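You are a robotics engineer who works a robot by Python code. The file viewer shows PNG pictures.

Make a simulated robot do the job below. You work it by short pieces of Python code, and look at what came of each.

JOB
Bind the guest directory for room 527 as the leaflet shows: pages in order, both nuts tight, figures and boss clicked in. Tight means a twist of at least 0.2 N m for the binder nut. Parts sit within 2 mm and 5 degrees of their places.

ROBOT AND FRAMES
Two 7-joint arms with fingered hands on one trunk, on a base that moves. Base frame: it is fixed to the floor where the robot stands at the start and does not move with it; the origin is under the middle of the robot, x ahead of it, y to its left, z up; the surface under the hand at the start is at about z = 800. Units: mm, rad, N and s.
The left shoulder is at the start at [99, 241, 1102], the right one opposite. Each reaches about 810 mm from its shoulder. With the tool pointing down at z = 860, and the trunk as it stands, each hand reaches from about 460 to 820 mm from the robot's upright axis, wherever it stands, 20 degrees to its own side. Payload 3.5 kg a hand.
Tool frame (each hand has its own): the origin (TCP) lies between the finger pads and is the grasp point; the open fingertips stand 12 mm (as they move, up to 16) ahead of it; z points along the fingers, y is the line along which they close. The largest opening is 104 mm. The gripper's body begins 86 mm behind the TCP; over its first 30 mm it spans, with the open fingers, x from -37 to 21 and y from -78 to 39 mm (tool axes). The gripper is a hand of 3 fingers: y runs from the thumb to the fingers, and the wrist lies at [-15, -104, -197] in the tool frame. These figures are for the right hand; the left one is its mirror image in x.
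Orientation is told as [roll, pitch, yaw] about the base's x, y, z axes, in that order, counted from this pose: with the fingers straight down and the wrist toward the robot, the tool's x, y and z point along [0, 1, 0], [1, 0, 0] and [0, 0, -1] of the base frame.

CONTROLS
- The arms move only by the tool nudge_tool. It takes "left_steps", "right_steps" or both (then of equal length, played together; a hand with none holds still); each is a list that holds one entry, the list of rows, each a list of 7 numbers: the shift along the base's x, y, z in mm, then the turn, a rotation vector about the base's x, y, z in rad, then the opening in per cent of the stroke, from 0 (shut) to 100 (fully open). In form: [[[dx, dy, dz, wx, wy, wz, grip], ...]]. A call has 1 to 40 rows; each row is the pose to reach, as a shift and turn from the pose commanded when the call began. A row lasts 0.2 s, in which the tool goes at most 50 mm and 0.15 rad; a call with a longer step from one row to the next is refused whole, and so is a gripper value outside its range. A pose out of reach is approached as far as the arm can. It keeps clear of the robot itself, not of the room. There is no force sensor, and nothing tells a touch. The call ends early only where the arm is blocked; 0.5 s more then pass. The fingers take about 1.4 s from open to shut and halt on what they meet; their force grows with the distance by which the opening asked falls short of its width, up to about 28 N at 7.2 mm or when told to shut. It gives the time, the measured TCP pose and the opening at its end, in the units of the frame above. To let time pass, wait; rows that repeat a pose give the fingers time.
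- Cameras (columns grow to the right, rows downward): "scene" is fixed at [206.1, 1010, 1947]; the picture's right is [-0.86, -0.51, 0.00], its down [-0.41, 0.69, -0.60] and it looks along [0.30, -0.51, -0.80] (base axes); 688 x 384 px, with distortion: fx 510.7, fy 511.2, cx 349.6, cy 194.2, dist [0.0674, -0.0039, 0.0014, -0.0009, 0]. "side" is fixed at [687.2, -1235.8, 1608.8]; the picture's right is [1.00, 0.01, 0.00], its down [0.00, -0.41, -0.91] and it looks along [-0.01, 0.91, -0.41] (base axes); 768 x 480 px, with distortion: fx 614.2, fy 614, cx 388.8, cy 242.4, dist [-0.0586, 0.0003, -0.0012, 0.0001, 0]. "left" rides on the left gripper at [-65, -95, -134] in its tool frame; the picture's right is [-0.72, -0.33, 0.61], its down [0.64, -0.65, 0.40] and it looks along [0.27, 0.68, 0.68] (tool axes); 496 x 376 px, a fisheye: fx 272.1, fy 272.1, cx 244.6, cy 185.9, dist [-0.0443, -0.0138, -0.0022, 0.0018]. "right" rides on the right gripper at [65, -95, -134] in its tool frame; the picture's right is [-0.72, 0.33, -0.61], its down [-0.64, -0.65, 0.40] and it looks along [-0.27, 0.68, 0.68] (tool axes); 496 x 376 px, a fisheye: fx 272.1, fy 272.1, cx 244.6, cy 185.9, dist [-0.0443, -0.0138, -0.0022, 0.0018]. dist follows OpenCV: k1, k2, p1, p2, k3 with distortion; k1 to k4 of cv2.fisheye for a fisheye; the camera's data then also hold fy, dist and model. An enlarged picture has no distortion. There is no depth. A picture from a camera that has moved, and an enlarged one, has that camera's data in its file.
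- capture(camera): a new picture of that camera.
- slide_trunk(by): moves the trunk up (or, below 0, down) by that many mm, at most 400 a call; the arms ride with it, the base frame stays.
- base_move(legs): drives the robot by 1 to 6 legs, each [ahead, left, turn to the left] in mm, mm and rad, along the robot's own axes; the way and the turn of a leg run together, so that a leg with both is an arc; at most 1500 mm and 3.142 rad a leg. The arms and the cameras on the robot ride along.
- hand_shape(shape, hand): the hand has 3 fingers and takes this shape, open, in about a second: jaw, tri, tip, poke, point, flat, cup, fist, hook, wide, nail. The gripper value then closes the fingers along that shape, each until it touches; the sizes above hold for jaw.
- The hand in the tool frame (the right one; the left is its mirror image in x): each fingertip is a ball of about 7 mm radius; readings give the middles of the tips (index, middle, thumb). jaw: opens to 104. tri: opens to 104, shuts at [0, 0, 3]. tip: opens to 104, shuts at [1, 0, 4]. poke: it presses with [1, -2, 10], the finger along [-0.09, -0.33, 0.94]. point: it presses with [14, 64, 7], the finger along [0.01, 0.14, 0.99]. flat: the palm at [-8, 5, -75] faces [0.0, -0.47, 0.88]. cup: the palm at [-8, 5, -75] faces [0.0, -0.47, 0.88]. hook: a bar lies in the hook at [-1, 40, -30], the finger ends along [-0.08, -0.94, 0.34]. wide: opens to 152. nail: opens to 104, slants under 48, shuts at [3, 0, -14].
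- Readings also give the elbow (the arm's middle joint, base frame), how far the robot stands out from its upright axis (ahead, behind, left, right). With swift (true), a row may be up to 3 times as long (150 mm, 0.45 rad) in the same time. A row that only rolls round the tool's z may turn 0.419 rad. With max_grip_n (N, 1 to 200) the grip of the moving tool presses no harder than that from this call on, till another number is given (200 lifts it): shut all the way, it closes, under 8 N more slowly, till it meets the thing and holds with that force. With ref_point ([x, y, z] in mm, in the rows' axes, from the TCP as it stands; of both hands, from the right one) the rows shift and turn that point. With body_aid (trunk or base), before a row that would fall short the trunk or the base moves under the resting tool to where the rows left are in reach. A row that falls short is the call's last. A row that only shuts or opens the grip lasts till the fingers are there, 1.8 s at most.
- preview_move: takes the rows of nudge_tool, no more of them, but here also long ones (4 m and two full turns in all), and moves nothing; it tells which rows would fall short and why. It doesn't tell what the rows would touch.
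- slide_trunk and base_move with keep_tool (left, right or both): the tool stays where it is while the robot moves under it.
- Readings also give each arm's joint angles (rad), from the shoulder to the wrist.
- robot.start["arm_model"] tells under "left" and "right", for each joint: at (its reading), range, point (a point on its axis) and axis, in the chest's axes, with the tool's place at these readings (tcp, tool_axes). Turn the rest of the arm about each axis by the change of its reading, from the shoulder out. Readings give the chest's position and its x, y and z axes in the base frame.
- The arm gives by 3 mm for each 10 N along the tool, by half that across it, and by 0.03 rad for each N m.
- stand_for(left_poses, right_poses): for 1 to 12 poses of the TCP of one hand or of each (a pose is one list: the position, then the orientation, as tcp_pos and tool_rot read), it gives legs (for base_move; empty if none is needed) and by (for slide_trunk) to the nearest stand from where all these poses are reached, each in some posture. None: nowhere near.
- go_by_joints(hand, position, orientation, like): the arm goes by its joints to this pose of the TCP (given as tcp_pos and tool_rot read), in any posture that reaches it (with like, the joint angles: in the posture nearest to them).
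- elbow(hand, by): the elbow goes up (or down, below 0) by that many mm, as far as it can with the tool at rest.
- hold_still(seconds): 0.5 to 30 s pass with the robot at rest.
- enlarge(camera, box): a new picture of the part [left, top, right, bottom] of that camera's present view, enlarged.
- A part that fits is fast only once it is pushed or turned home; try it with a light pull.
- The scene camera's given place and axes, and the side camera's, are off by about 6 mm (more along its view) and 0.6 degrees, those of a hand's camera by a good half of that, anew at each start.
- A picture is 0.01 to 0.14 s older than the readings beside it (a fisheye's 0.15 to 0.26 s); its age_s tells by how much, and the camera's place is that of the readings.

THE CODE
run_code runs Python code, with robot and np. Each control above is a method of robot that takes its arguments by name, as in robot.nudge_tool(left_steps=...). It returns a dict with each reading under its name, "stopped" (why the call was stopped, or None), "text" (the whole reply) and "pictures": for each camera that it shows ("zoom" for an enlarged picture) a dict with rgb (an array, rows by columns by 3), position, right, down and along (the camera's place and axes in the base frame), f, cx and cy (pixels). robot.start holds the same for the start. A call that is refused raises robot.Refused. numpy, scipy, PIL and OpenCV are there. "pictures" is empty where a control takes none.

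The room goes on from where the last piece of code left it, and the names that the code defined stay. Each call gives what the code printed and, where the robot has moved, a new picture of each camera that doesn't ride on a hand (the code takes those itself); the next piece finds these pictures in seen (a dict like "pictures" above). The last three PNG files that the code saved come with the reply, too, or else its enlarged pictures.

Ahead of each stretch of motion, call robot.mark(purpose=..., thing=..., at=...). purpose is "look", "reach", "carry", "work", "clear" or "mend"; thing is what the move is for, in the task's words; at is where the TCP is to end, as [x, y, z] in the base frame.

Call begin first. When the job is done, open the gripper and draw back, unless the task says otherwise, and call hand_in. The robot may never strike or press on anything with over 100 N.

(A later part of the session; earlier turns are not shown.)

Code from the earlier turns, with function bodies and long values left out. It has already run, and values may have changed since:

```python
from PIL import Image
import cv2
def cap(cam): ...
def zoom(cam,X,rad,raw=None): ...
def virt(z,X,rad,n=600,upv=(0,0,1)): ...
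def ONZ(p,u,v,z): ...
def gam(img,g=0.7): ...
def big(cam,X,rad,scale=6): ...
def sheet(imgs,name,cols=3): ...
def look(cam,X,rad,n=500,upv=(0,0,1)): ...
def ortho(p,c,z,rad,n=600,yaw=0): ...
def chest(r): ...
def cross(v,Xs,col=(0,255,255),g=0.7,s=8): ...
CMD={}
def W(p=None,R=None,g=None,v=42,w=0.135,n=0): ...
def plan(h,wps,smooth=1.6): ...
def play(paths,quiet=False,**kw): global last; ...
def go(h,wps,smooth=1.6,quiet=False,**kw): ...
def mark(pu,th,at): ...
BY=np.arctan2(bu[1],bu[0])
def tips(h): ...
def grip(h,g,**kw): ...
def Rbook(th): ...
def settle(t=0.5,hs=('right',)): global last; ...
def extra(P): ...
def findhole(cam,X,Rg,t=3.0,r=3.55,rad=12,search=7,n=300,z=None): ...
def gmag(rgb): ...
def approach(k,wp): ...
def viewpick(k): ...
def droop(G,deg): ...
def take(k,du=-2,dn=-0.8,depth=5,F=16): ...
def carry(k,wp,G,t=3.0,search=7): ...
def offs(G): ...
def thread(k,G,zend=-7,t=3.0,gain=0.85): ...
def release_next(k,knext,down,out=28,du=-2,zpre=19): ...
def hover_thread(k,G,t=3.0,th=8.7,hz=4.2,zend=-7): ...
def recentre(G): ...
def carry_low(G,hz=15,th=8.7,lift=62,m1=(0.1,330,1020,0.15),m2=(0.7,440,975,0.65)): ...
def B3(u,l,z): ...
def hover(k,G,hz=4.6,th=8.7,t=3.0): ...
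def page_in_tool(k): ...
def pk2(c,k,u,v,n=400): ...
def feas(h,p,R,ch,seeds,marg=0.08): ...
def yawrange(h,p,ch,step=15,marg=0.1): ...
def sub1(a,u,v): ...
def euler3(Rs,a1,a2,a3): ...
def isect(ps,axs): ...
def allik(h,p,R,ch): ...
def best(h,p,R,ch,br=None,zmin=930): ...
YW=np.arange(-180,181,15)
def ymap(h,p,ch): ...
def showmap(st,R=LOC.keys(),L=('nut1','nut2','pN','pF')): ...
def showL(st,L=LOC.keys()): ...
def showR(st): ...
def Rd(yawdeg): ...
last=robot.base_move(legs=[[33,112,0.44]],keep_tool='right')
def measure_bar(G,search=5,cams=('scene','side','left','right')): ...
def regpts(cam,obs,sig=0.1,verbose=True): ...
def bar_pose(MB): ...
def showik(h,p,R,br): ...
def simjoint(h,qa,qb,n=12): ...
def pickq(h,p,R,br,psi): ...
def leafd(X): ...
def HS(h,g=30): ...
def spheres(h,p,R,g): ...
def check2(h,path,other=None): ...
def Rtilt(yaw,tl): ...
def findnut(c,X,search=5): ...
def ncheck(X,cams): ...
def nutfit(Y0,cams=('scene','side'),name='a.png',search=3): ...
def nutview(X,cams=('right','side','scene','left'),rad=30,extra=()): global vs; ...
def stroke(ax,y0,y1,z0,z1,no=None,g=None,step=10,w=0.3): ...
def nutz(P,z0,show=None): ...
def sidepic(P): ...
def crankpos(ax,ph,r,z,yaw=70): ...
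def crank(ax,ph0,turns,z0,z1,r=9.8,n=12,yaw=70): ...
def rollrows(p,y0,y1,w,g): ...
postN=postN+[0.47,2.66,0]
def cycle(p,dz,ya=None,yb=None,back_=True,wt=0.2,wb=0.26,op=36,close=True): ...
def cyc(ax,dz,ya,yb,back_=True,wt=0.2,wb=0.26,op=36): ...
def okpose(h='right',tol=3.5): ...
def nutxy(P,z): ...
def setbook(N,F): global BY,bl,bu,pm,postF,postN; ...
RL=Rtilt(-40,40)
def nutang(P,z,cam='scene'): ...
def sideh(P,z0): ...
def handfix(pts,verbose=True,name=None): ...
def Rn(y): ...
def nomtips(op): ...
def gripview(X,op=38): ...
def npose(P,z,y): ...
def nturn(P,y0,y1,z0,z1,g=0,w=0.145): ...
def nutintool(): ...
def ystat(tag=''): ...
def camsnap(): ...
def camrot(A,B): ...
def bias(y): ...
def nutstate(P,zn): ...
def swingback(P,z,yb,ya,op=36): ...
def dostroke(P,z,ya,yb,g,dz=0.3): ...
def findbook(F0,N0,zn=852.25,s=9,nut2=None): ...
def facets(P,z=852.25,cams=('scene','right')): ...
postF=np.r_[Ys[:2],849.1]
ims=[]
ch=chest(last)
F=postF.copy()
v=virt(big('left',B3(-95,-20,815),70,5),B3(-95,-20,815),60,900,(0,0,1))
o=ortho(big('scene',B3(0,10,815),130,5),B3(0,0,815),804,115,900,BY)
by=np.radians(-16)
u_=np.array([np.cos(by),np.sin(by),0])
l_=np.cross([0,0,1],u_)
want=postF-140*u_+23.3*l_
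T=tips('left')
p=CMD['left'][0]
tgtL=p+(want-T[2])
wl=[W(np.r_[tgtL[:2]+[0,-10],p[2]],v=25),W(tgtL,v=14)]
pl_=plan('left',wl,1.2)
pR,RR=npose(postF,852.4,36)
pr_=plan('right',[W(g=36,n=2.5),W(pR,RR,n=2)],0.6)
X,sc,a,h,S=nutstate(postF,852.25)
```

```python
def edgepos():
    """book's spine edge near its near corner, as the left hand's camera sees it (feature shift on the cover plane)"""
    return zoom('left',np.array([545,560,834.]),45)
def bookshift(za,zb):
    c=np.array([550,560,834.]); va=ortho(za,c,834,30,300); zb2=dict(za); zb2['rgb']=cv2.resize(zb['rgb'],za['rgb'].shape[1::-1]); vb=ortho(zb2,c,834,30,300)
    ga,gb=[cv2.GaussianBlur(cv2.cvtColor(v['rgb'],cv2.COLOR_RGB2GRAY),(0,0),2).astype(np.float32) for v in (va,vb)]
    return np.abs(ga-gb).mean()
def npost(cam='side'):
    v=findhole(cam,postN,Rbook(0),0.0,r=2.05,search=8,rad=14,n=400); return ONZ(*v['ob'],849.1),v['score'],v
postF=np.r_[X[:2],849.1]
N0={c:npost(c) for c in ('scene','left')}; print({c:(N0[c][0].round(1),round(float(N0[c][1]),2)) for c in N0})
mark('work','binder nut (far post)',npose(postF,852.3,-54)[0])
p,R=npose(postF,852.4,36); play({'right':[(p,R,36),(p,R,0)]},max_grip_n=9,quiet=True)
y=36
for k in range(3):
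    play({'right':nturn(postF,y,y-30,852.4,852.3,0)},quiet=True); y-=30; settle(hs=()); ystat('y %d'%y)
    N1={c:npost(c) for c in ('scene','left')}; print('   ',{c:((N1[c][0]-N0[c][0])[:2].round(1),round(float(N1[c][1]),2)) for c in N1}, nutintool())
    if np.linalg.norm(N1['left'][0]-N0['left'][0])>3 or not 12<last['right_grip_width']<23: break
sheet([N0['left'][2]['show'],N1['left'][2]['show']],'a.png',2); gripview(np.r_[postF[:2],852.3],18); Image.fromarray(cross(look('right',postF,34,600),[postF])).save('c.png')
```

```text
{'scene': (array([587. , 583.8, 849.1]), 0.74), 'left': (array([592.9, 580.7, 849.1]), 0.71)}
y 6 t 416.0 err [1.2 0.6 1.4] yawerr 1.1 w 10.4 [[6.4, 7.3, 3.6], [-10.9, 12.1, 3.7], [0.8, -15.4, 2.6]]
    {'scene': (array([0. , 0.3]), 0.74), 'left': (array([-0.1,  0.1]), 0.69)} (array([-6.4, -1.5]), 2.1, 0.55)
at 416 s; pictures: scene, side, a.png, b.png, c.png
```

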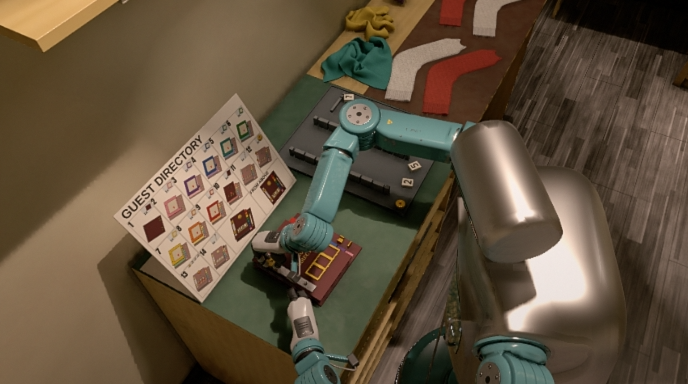

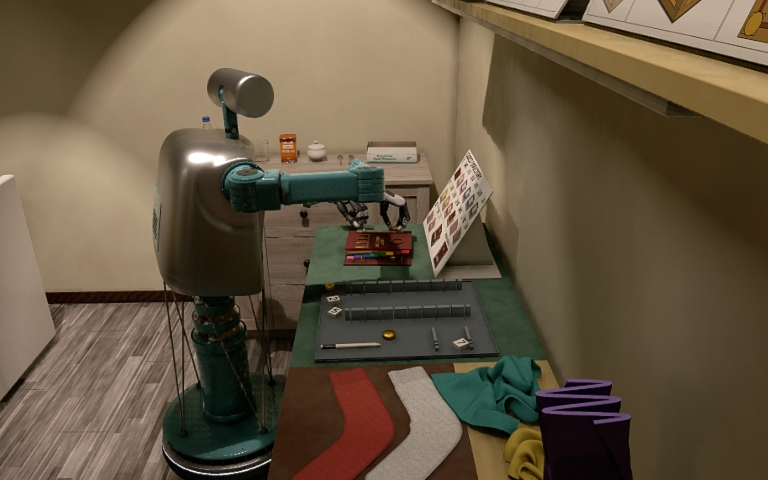

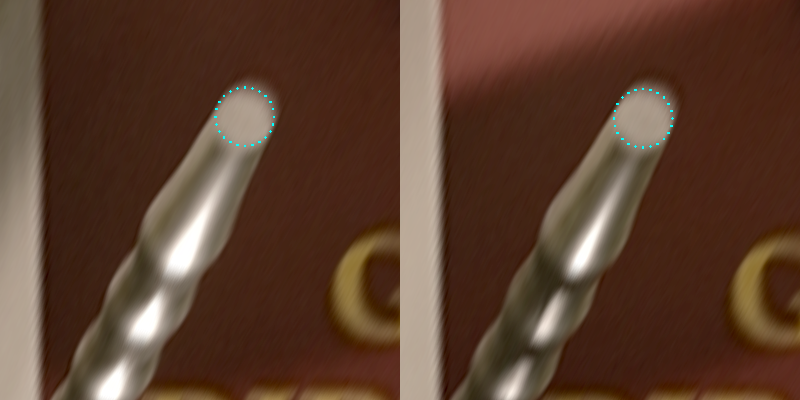

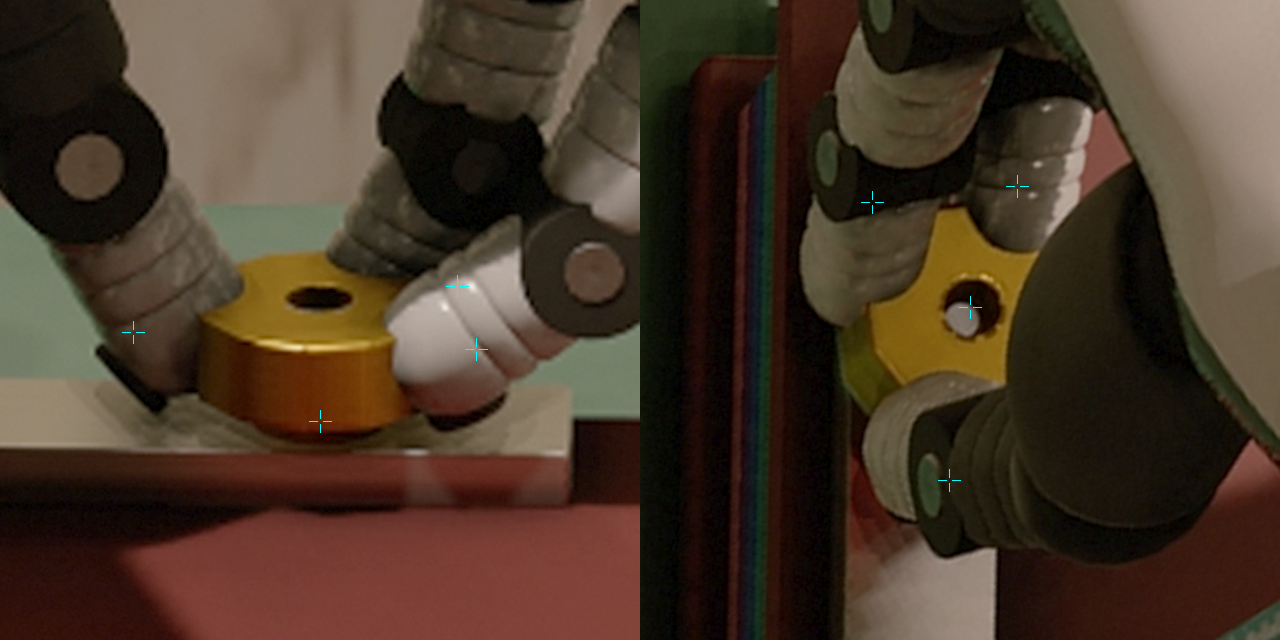

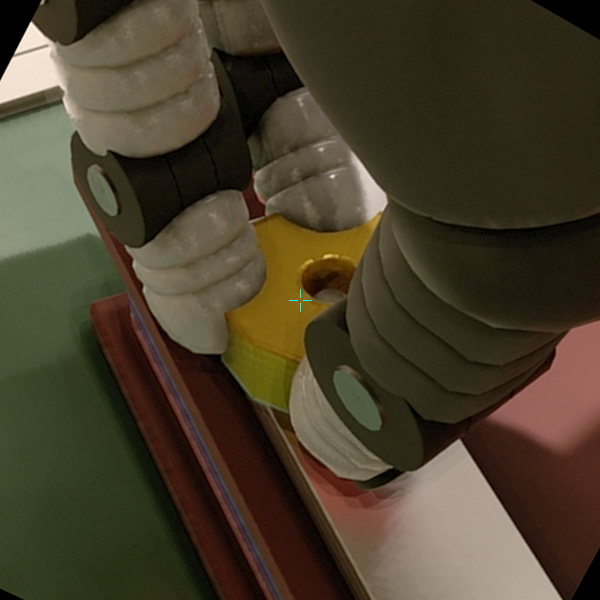

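```python
S0=S
mark('work','binder nut (far post)',npose(postF,852.3,-39)[0])
play({'right':nturn(postF,6,-39,852.3,852.2,0)},quiet=True); settle(hs=()); ystat('y -39')
N1={c:npost(c) for c in ('left',)}; print('   ',{c:((N1[c][0]-N0[c][0])[:2].round(1),round(float(N1[c][1]),2)) for c in N1})
A=camsnap(); c1=cross(look('right',postF,34,600),[postF]); s1=cross(look('side',np.r_[postF[:2],850],32,600),[postF])
grip('right',36,quiet=True); settle(hs=()); ystat('open'); B=camsnap(); camrot(A,B)
v=findhole('right',np.r_[postF[:2],852.3],Rbook(0),0.0,r=3.3,search=6,rad=15,n=450); Y=ONZ(*v['ob'],852.3); print(Y,nutang(Y,852.3,'right')[0],nutz(postF,852.3))
sheet([c1,s1,cross(look('right',postF,34,600),[postF]),cross(look('side',np.r_[postF[:2],850],32,600),[postF])],'a.png',2)
S1=sidepic(X); sheet([cross(S_,[np.r_[X[:2],852.25],np.r_[X[:2],839]]) for S_ in (S0,S1)],'c.png',2)
```

```text
y -39 t 418.4 err [1.8 0.3 1. ] yawerr 2.0 w 10.0 [[7.3, 4.9, 3.7], [-11.2, 12.3, 4.1], [-1.0, -14.5, 1.4]]
    {'left': (array([-0.5, -1.1]), 0.7)}
open t 420.3 err [ 0.7 -0.6  1.1] yawerr 3.7 w 38.6 [[5.8, 25.6, 4.2], [-11.3, 26.2, 3.7], [0.3, -26.9, 2.4]]
  n 212 book 43 median res 0.10 mrad turn [-0.9  2.2 -0.3] shift [-0.63 -0.8   0.03]
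[684.96 577.51 852.3 ] 9.4 [687.47 581.78 851.49]
at 420 s; pictures: scene, side, a.png, c.png
```

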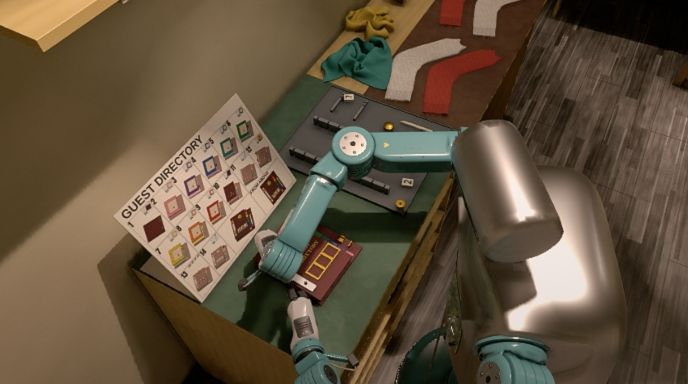

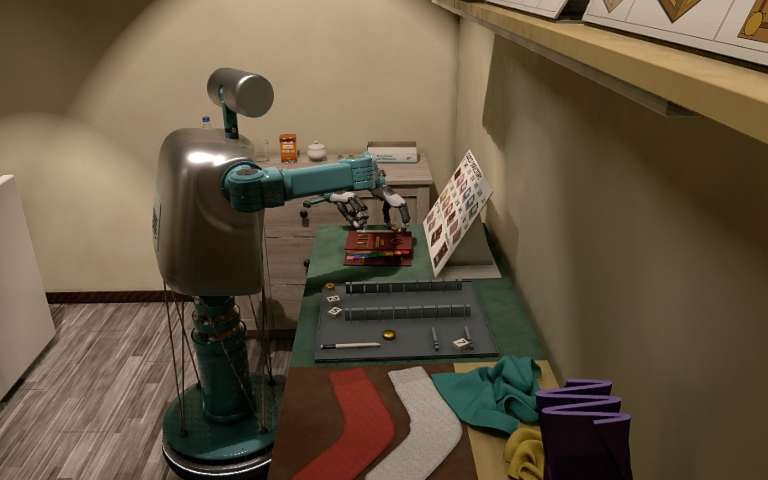

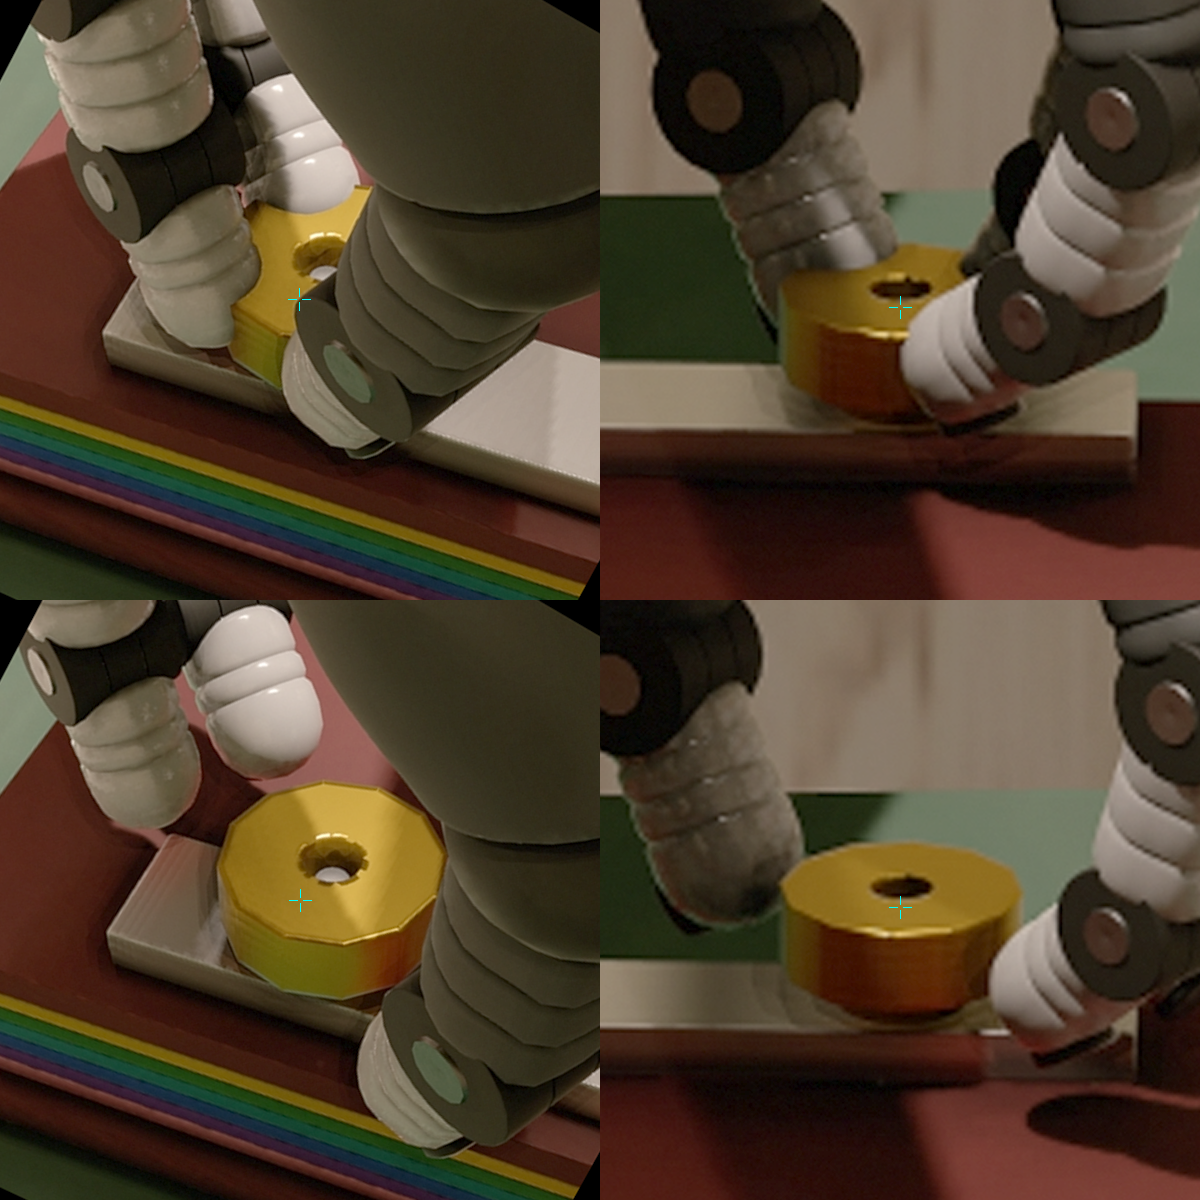

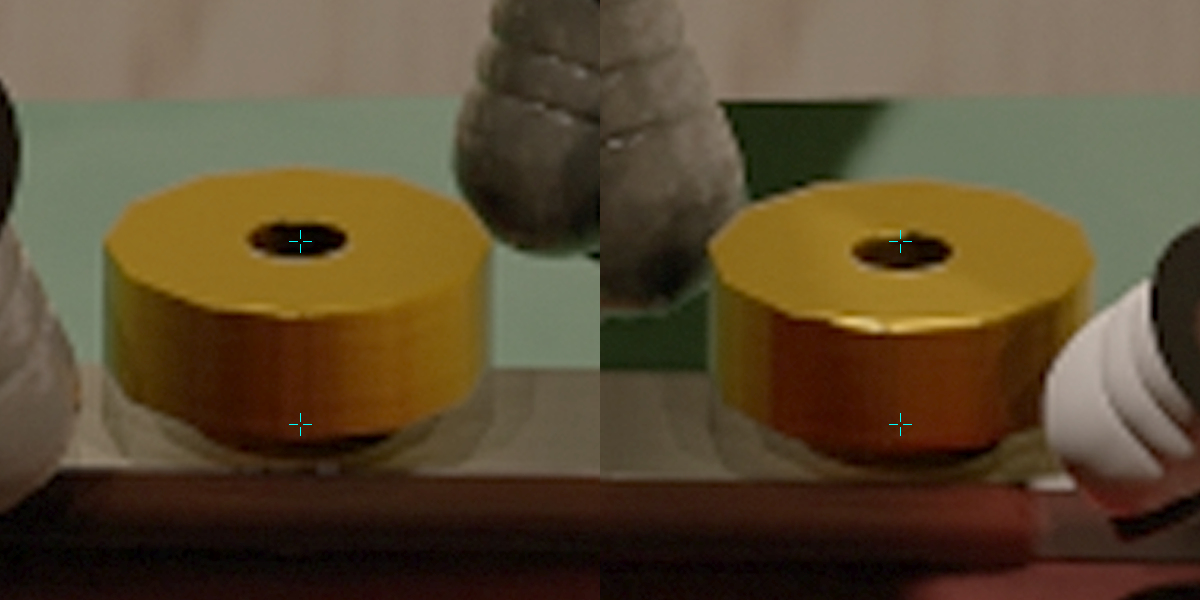

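```python
postF=np.r_[postF[0]+0.3,postF[1]-1.7,849.1]
mark('work','binder nut (far post)',npose(postF,852.3,66)[0])
swingback(postF,852.3,-39,66)
v,w=findbook(postF,postN,852.2,s=4)
X,sc,a0,h0,S0=nutstate(postF,852.2); fb0=(a0-np.degrees(BY))%30; print('facet in book %.1f'%fb0)
def bargap(S):
    """rows of the nut's hole and of the bar's front edge in a side picture -> nut top above the bar"""
    g=cv2.GaussianBlur(S['rgb'].astype(np.float32).sum(2),(0,0),1.5); return g
if sc>0.55:
    mark('work','binder nut (far post)',npose(postF,852.2,-39)[0])
    p,R=npose(postF,852.3,66); play({'right':[(p,R,36),(p,R,0)]},max_grip_n=9,quiet=True)
    play({'right':nturn(postF,66,-39,852.3,852.2,0)},quiet=True); ystat('y -39')
    N1=npost('left'); print((N1[0]-N0['left'][0]).round(1),N1[1])
    c1=cross(look('right',postF,34,600),[postF]); s1=cross(look('side',np.r_[postF[:2],850],32,600),[postF]); sheet([c1,s1],'a.png',2)
```

```text
scores 0.77 0.78
book [587.19 582.86 849.1 ] [687.59 579.82 849.1 ] dist 100.44 yaw -1.73
   nut t 424.4 [687.6 579.8] score 0.76 facet 10.2 h 851.96
facet in book 11.9
y -39 t 429.0 err [ 0.6 -0.1  0.8] yawerr 7.9 w 11.0 [[6.3, 6.5, 2.9], [-11.3, 12.8, 3.8], [-2.1, -13.8, 2.9]]
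[ 0.7 -2.6  0. ] 0.668352189135954
at 429 s; pictures: scene, side, a.png
```

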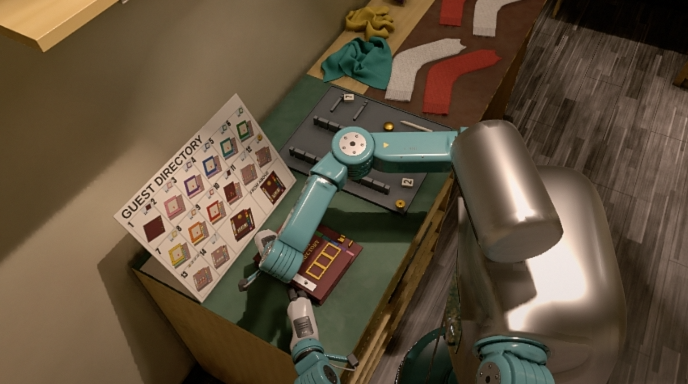

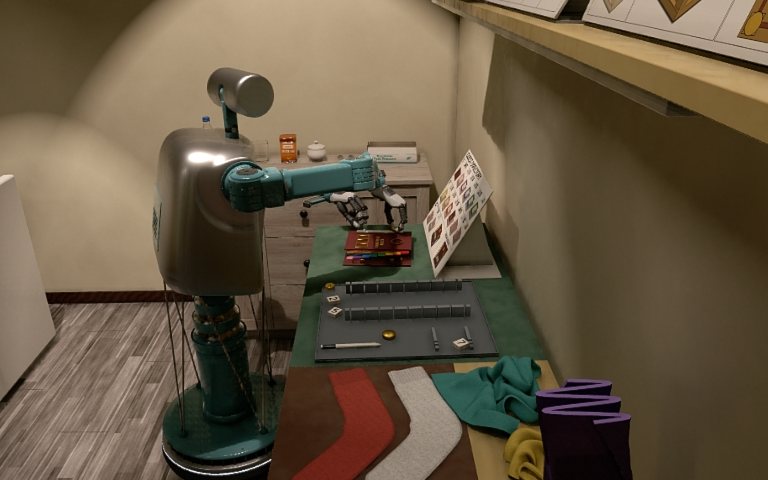

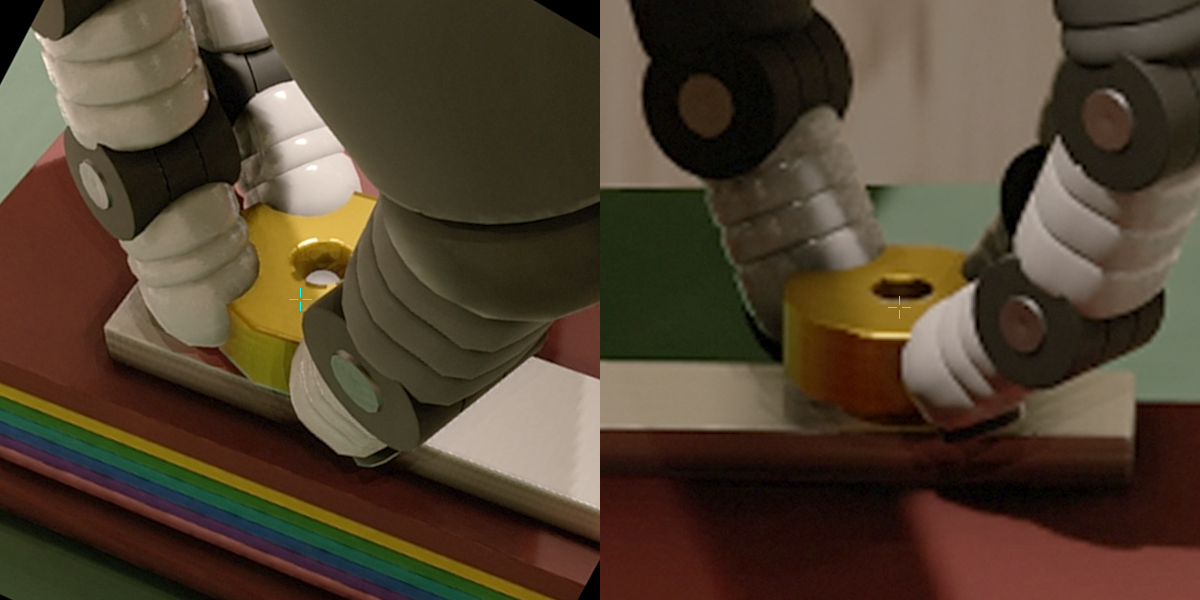

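```python
A=camsnap(); T0=robot.enlarge(camera='right',box=[185,180,295,290])['pictures']['zoom']['rgb']
grip('right',36,quiet=True); settle(hs=()); ystat('open'); B=camsnap(); camrot(A,B)
postF=np.r_[postF[0]+0.3,postF[1]-1.3,849.1]
mark('work','binder nut (far post)',npose(postF,852.3,66)[0])
swingback(postF,852.2,-39,66)
v,w=findbook(postF,postN,851.9,s=4)
X,sc,a1,h1,S1=nutstate(postF,851.9); fb1=(a1-np.degrees(BY))%30; print('facet in book %.1f advance %.1f'%(fb1,(fb0-fb1)%30),'down %.2f'%(h0-h1))
sheet([cross(S_,[np.r_[X[:2],852.25],np.r_[X[:2],839]]) for S_ in (S0,S1)],'c.png',2)
Image.fromarray(gam(look('left',np.r_[postF[:2],842],22,800)['rgb'],0.6)).save('a.png')
```

```text
open t 431.0 err [ 0.4 -1.2 -0.1] yawerr 6.8 w 37.5 [[6.2, 25.9, 4.0], [-11.6, 26.5, 3.4], [0.1, -27.4, 2.6]]
  n 196 book 47 median res 0.54 mrad turn [ -1.   -0.1 -57.7] shift [ 6.24  0.34 -1.04]
scores 0.36 0.48
book [586.68 584.78 849.1 ] [690.23 578.83 849.1 ] dist 103.72 yaw -3.29
   nut t 434.5 [693.5 580.9] score 0.37 facet 26.7 h 853.99
facet in book 30.0 advance 11.9 down -2.03
at 435 s; pictures: scene, side, c.png, a.png
```

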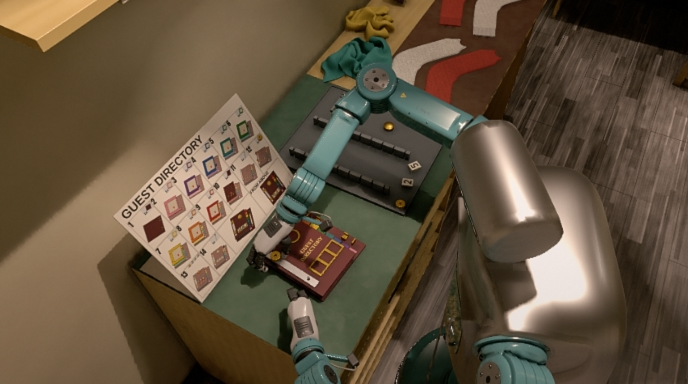

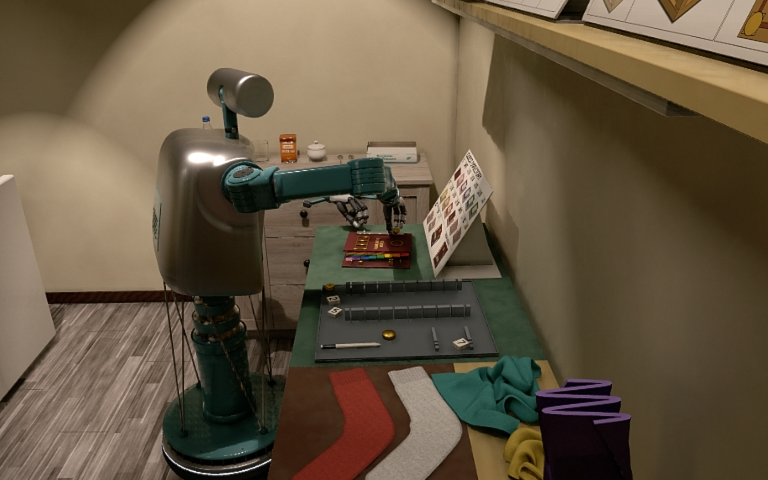

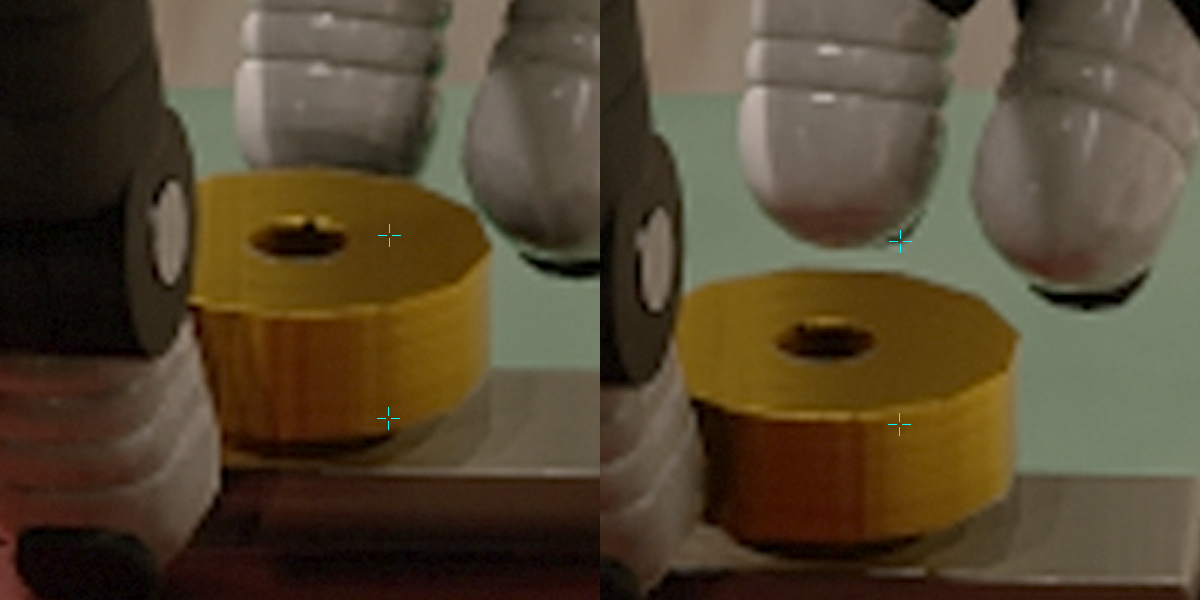

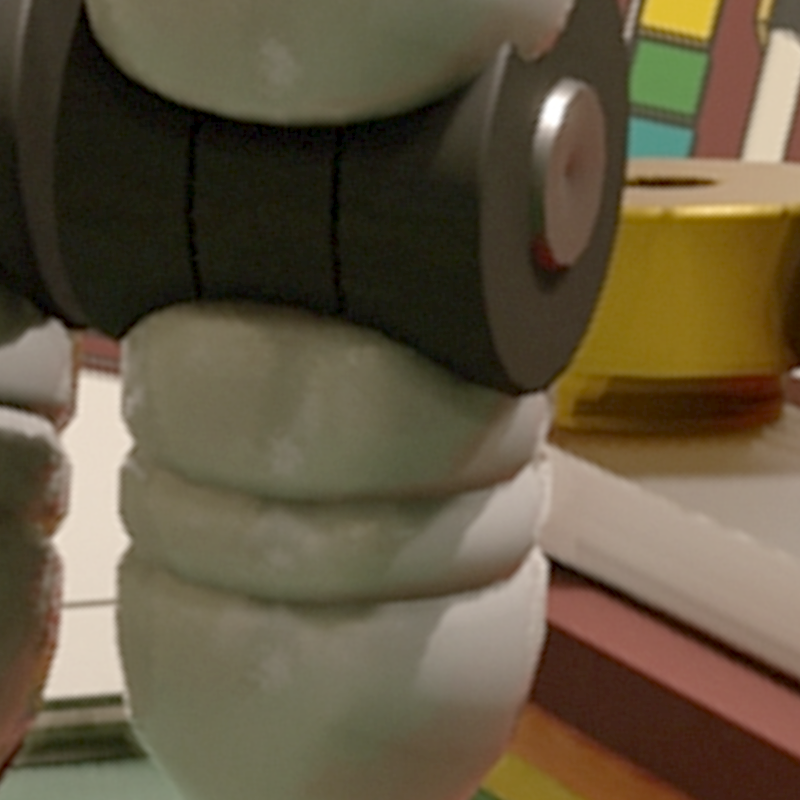

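```python
v,w=findbook([688.5,564],[588,574],851.8,s=12)
X,sc,a1,h1,S1=nutstate(postF,851.8); fb1=(a1-np.degrees(BY))%30; print('facet in book %.1f advance %.1f'%(fb1,(fb0-fb1)%30),'down %.2f'%(h0-h1),nutz(X,851.8),'centre',B3(0,-72,800))
sheet([gam(S_['rgb'],0.6) for S_ in (S0,S1)],'c.png',2)
gripview(X,36); ystat()
c=np.array([620,530,833]); o=ortho(big('scene',c,170,4),c,834,140,900,0); Image.fromarray(gam(o['rgb'],0.7)).save('a.png')
```

```text
scores 0.83 0.79
book [588.64 569.73 849.1 ] [688.78 563.83 849.1 ] dist 100.32 yaw -3.38
   nut t 434.5 [688.8 563.7] score 0.78 facet 22.2 h 852.00
facet in book 25.6 advance 16.4 down -0.04 [688.5  563.73 852.24] centre [634.47 494.9  800.  ]
 t 434.5 err [-0.7 -0.3  1.1] yawerr 2.9 w 37.6 [[6.2, 25.9, 4.0], [-11.6, 26.5, 3.4], [0.9, -28.2, 3.0]]
at 435 s; pictures: c.png, b.png, a.png
```

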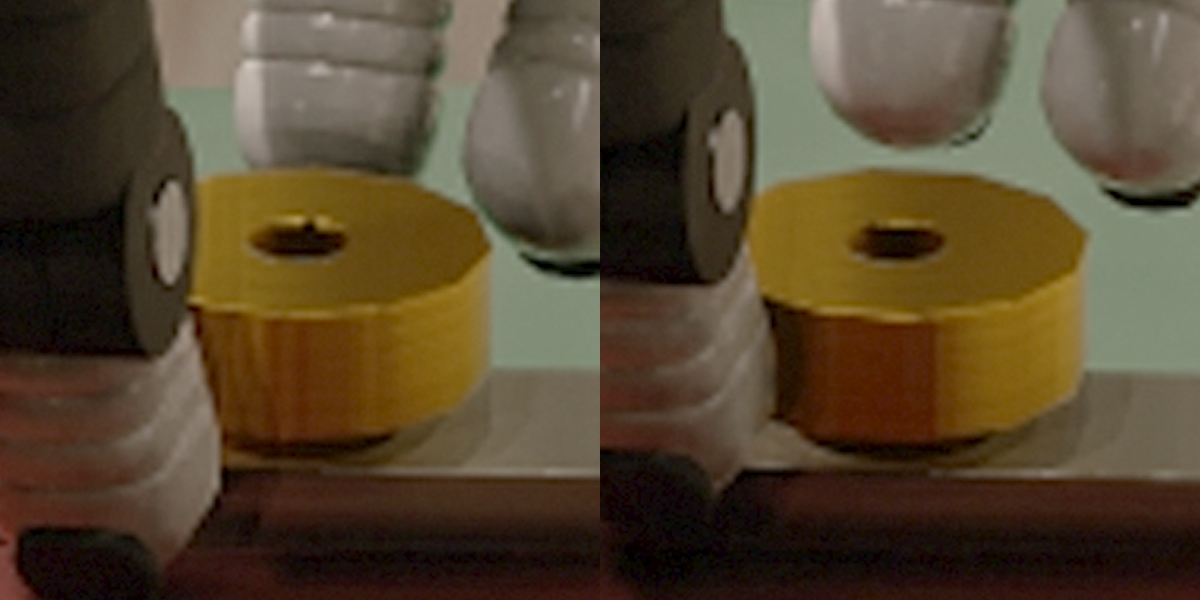

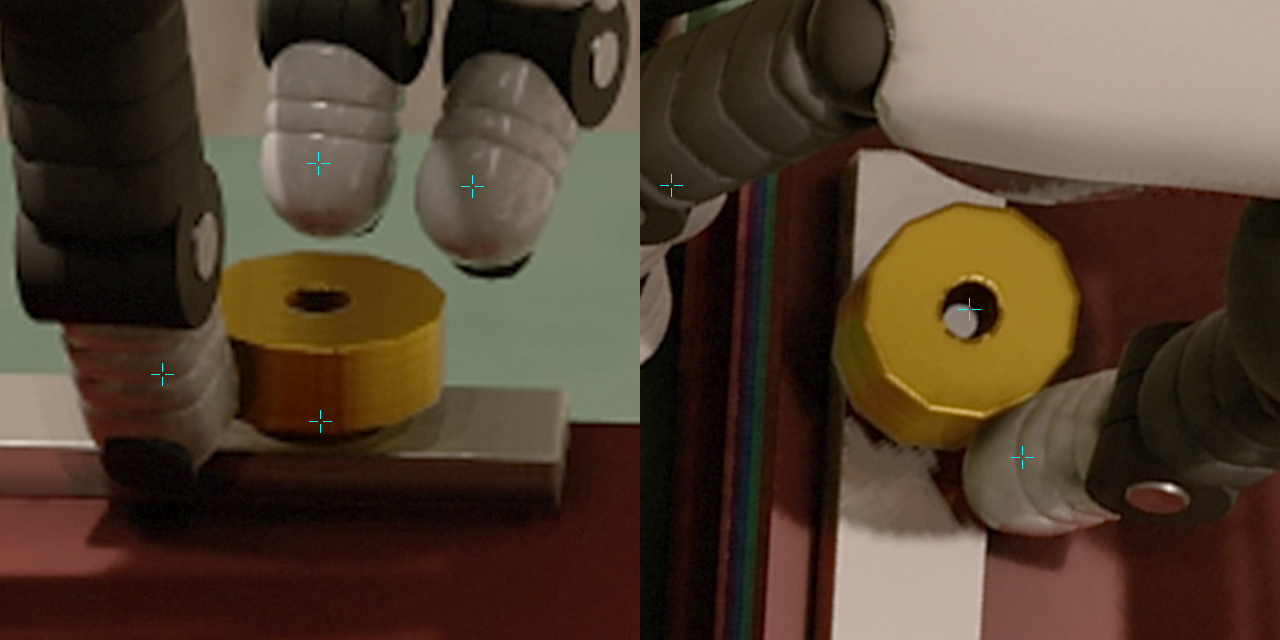

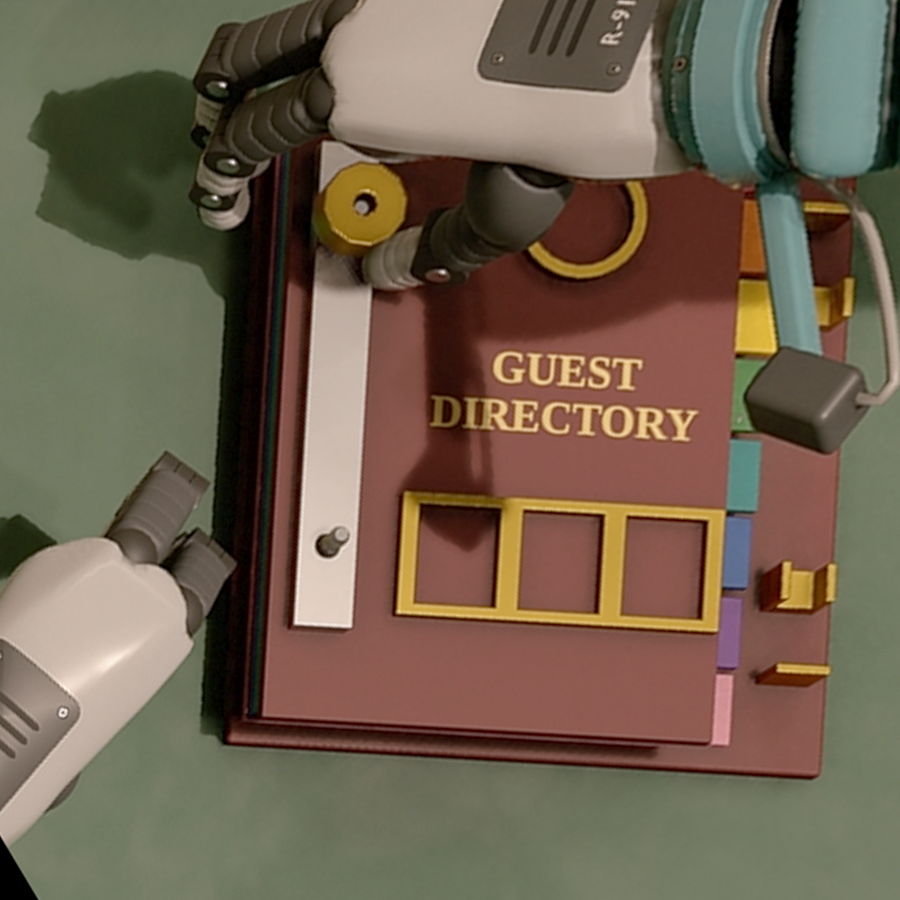

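```python
def Rp(y): return Rtilt(y,1)
NP=np.array([-2.5,0.8,0])
def ppose(P,z,y): R=Rp(y); return np.r_[P[:2],z]-bias(y)-np.r_[(R@NP)[:2],0],R
p=CMD['right'][0]; tgt,R=ppose(postF,867.5,66)
wps=[W(p+[-1,-1.5,7],n=1),W(p+[-1,-2,18],n=1.5),W(tgt+[0,0,3],R,8,n=2),W(tgt,g=2.5,n=1.5)]
mark('reach','binder nut (far post), tighten',tgt)
go('right',wps,0.8,quiet=True,max_grip_n=200); settle(hs=()); ystat()
X,sc=nutxy(postF,852.2); print(X,sc)
gripview(np.r_[postF[:2],852.2],2.5); Image.fromarray(cross(look('right',postF+[0,0,6],30,600),[np.r_[postF[:2],852.2]])).save('c.png')
Image.fromarray(gam(look('left',np.r_[postF[:2],852],26,700)['rgb'],0.6)).save('a.png')
```

```text
t 437.0 err [ 0.5 -1.7 -0.4] yawerr 2.0 w 4.3 [[6.3, 8.0, 4.2], [-11.3, 7.9, 2.9], [0.5, -9.1, 3.0]]
[692.23 565.54 852.2 ] 0.4718423073022038
at 437 s; pictures: scene, side, b.png, c.png, a.png
```

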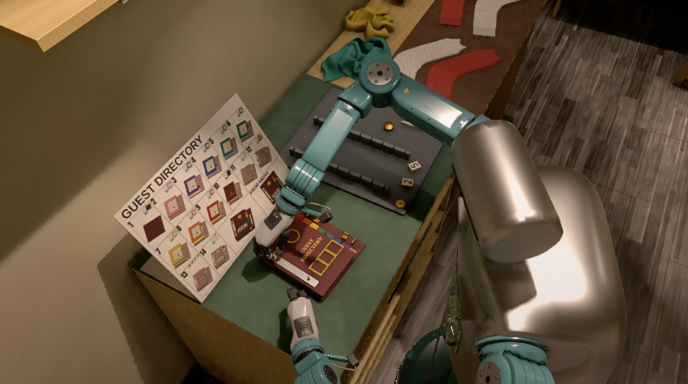

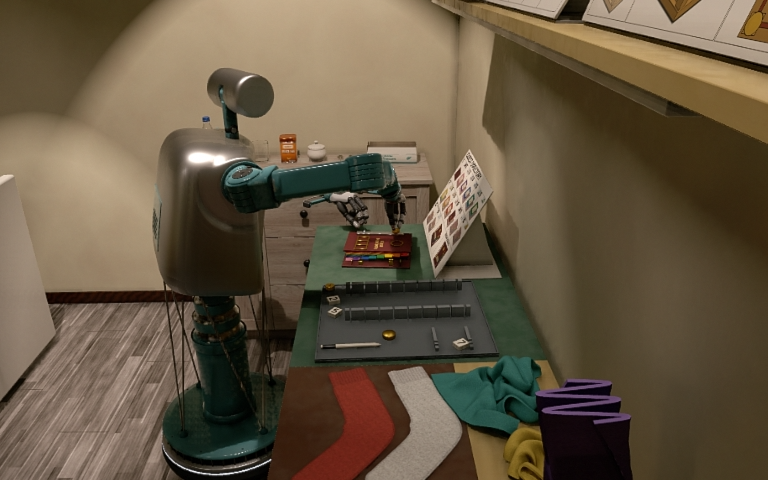

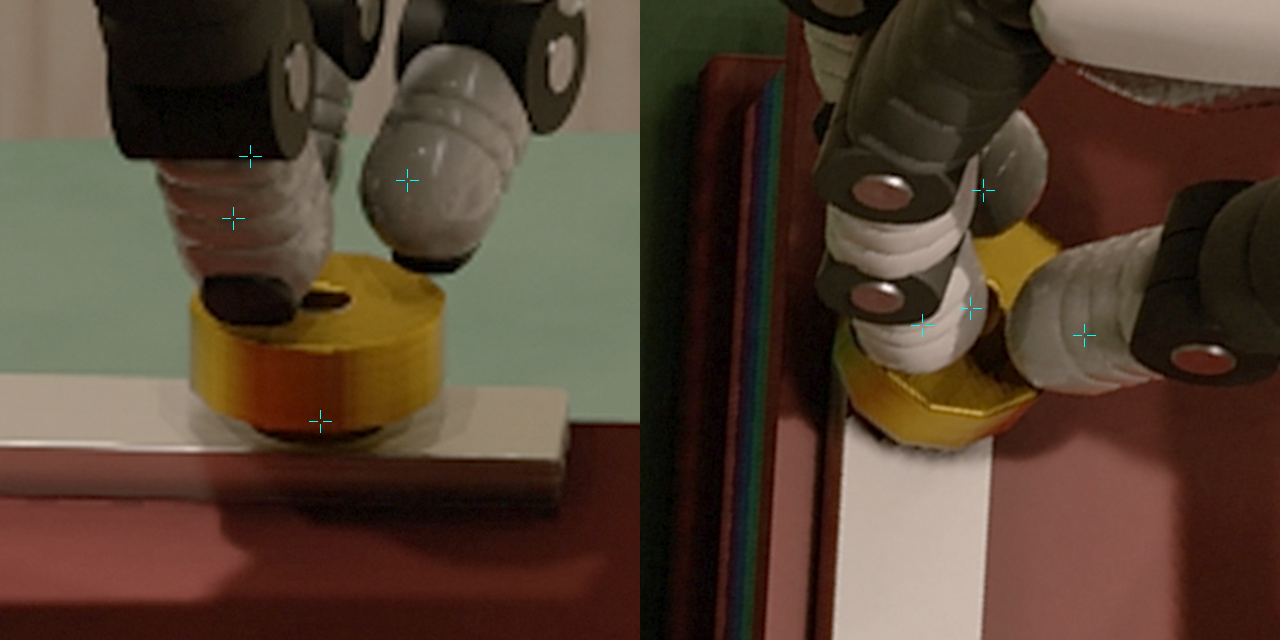

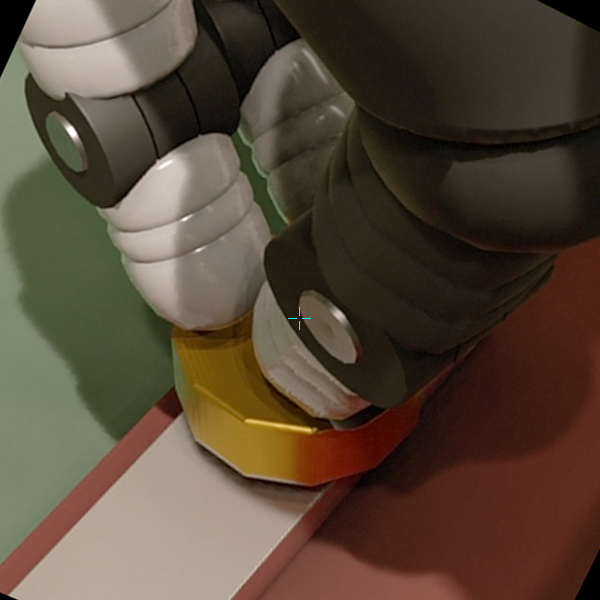

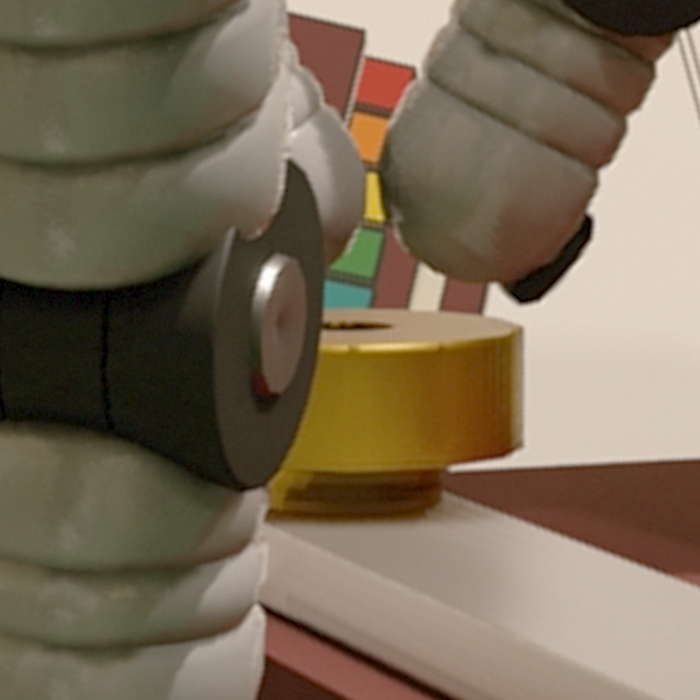

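```python
tgt=CMD['right'][0]+[0,0,-11.5]
mark('work','binder nut (far post), tighten',tgt)
go('right',[W(tgt,n=4)],0.8,quiet=True); settle(hs=()); ystat()
gripview(np.r_[postF[:2],852.2],2.5); c0=cross(look('right',postF+[0,0,6],30,600),[np.r_[postF[:2],852.2]])
l0=gam(look('left',np.r_[postF[:2],852],26,600)['rgb'],0.6); sheet([c0,l0],'a.png',2)
T0=robot.enlarge(camera='right',box=[185,180,295,290])['pictures']['zoom']['rgb']
```

```text
t 438.9 err [-0.6  0.8  8.6] yawerr 1.0 w 1.6 [[5.9, 5.9, 2.9], [-11.9, 6.8, 2.8], [0.4, -11.2, 2.9]]
at 439 s; pictures: scene, side, b.png, a.png
```

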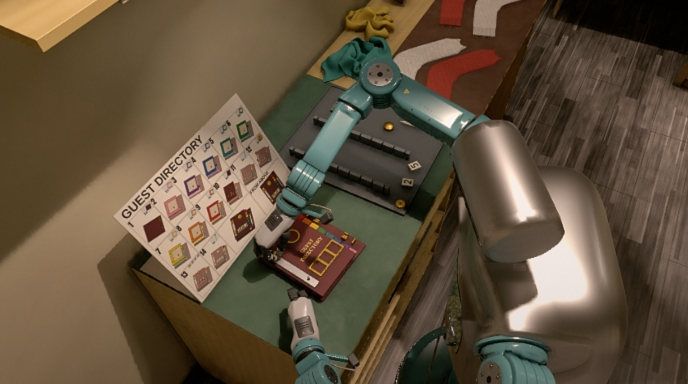

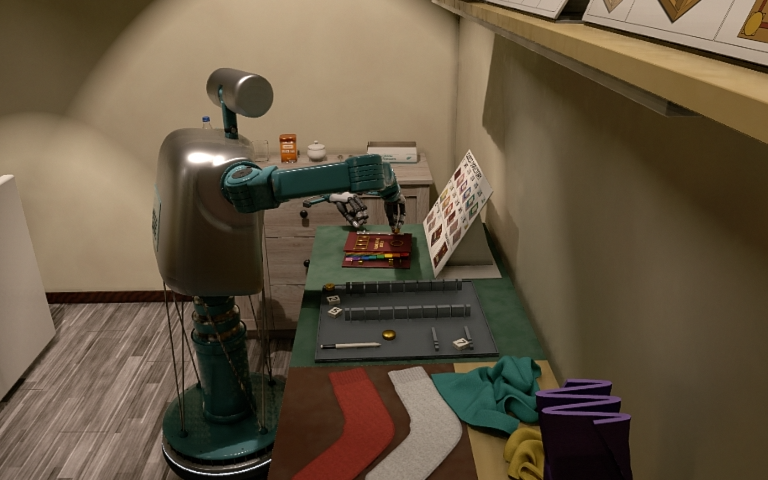

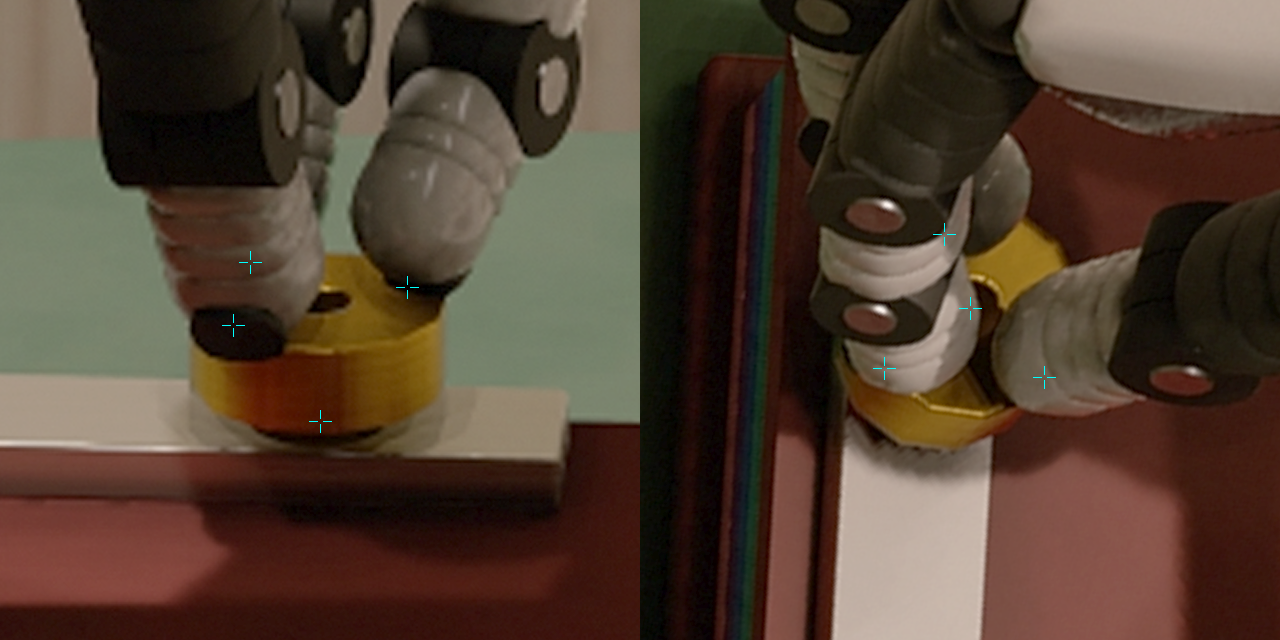

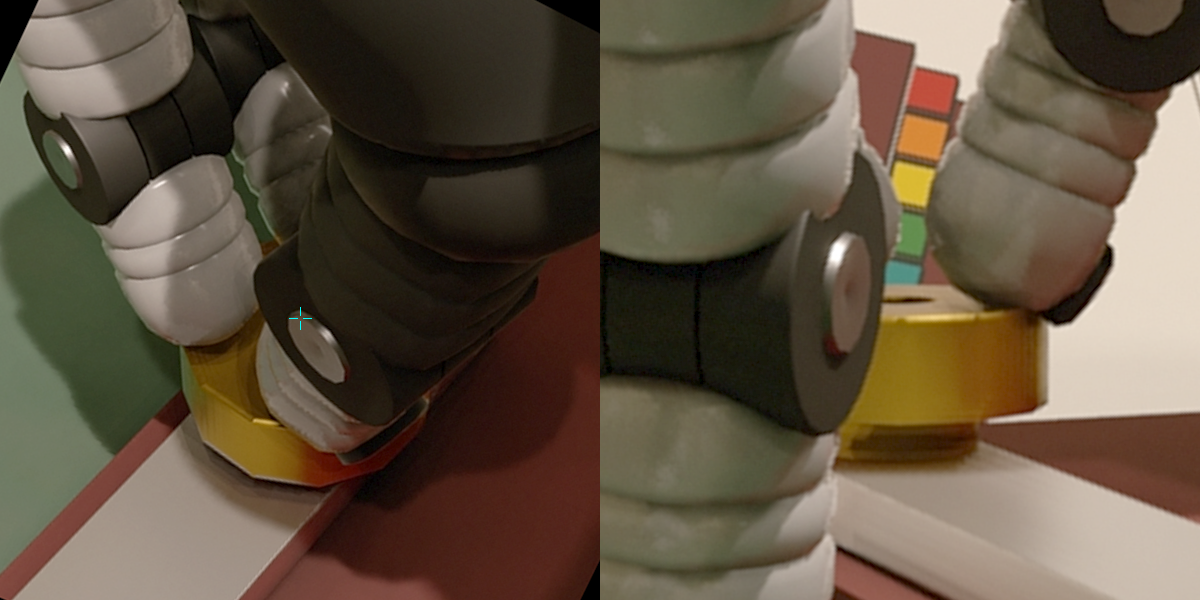

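```python
def pturn(P,y0,y1,z,g,w=0.1):
    n=int(np.ceil(abs(np.radians(y1-y0))/w+0.8)); s=np.r_[0.6,np.ones(max(n-2,0)),0.6][:max(n,2)]; f=np.cumsum(s)/s.sum()
    return [(*ppose(P,z,y0+(y1-y0)*a),g) for a in f]
zp=CMD['right'][0][2]; pth=pturn(postF,66,31,zp,2.5)
mark('work','binder nut (far post), tighten',pth[-1][0])
play({'right':pth},quiet=True); ystat('end'); settle(hs=()); ystat('rest')
A=camsnap()
gripview(np.r_[postF[:2],852.2],2.5); c1=cross(look('right',postF+[0,0,6],30,600),[np.r_[postF[:2],852.2]])
l1=gam(look('left',np.r_[postF[:2],852],26,600)['rgb'],0.6); sheet([c1,l1],'a.png',2)
T1=robot.enlarge(camera='right',box=[185,180,295,290])['pictures']['zoom']['rgb']; sheet([gam(T0,0.7),gam(T1,0.7)],'c.png',2)
w=findhole('scene',postN,Rbook(0),0.0,r=2.05,search=10,rad=16,n=400); print(w['score'],ONZ(*w['ob'],849.1)-postN)
```

```text
end t 440.8 err [-0.3  0.9  9.9] yawerr 7.0 w 3.1 [[6.3, 9.3, 3.6], [-10.7, 8.0, 3.2], [-1.6, -9.1, 2.7]]
rest t 441.3 err [-0.3  0.9 10. ] yawerr 7.0 w 2.6 [[6.3, 9.3, 3.6], [-10.7, 8.0, 3.2], [-1.4, -9.4, 2.8]]
0.7813878307003473 [-0.04  0.08 -0.  ]
at 441 s; pictures: scene, side, b.png, a.png, c.png
```

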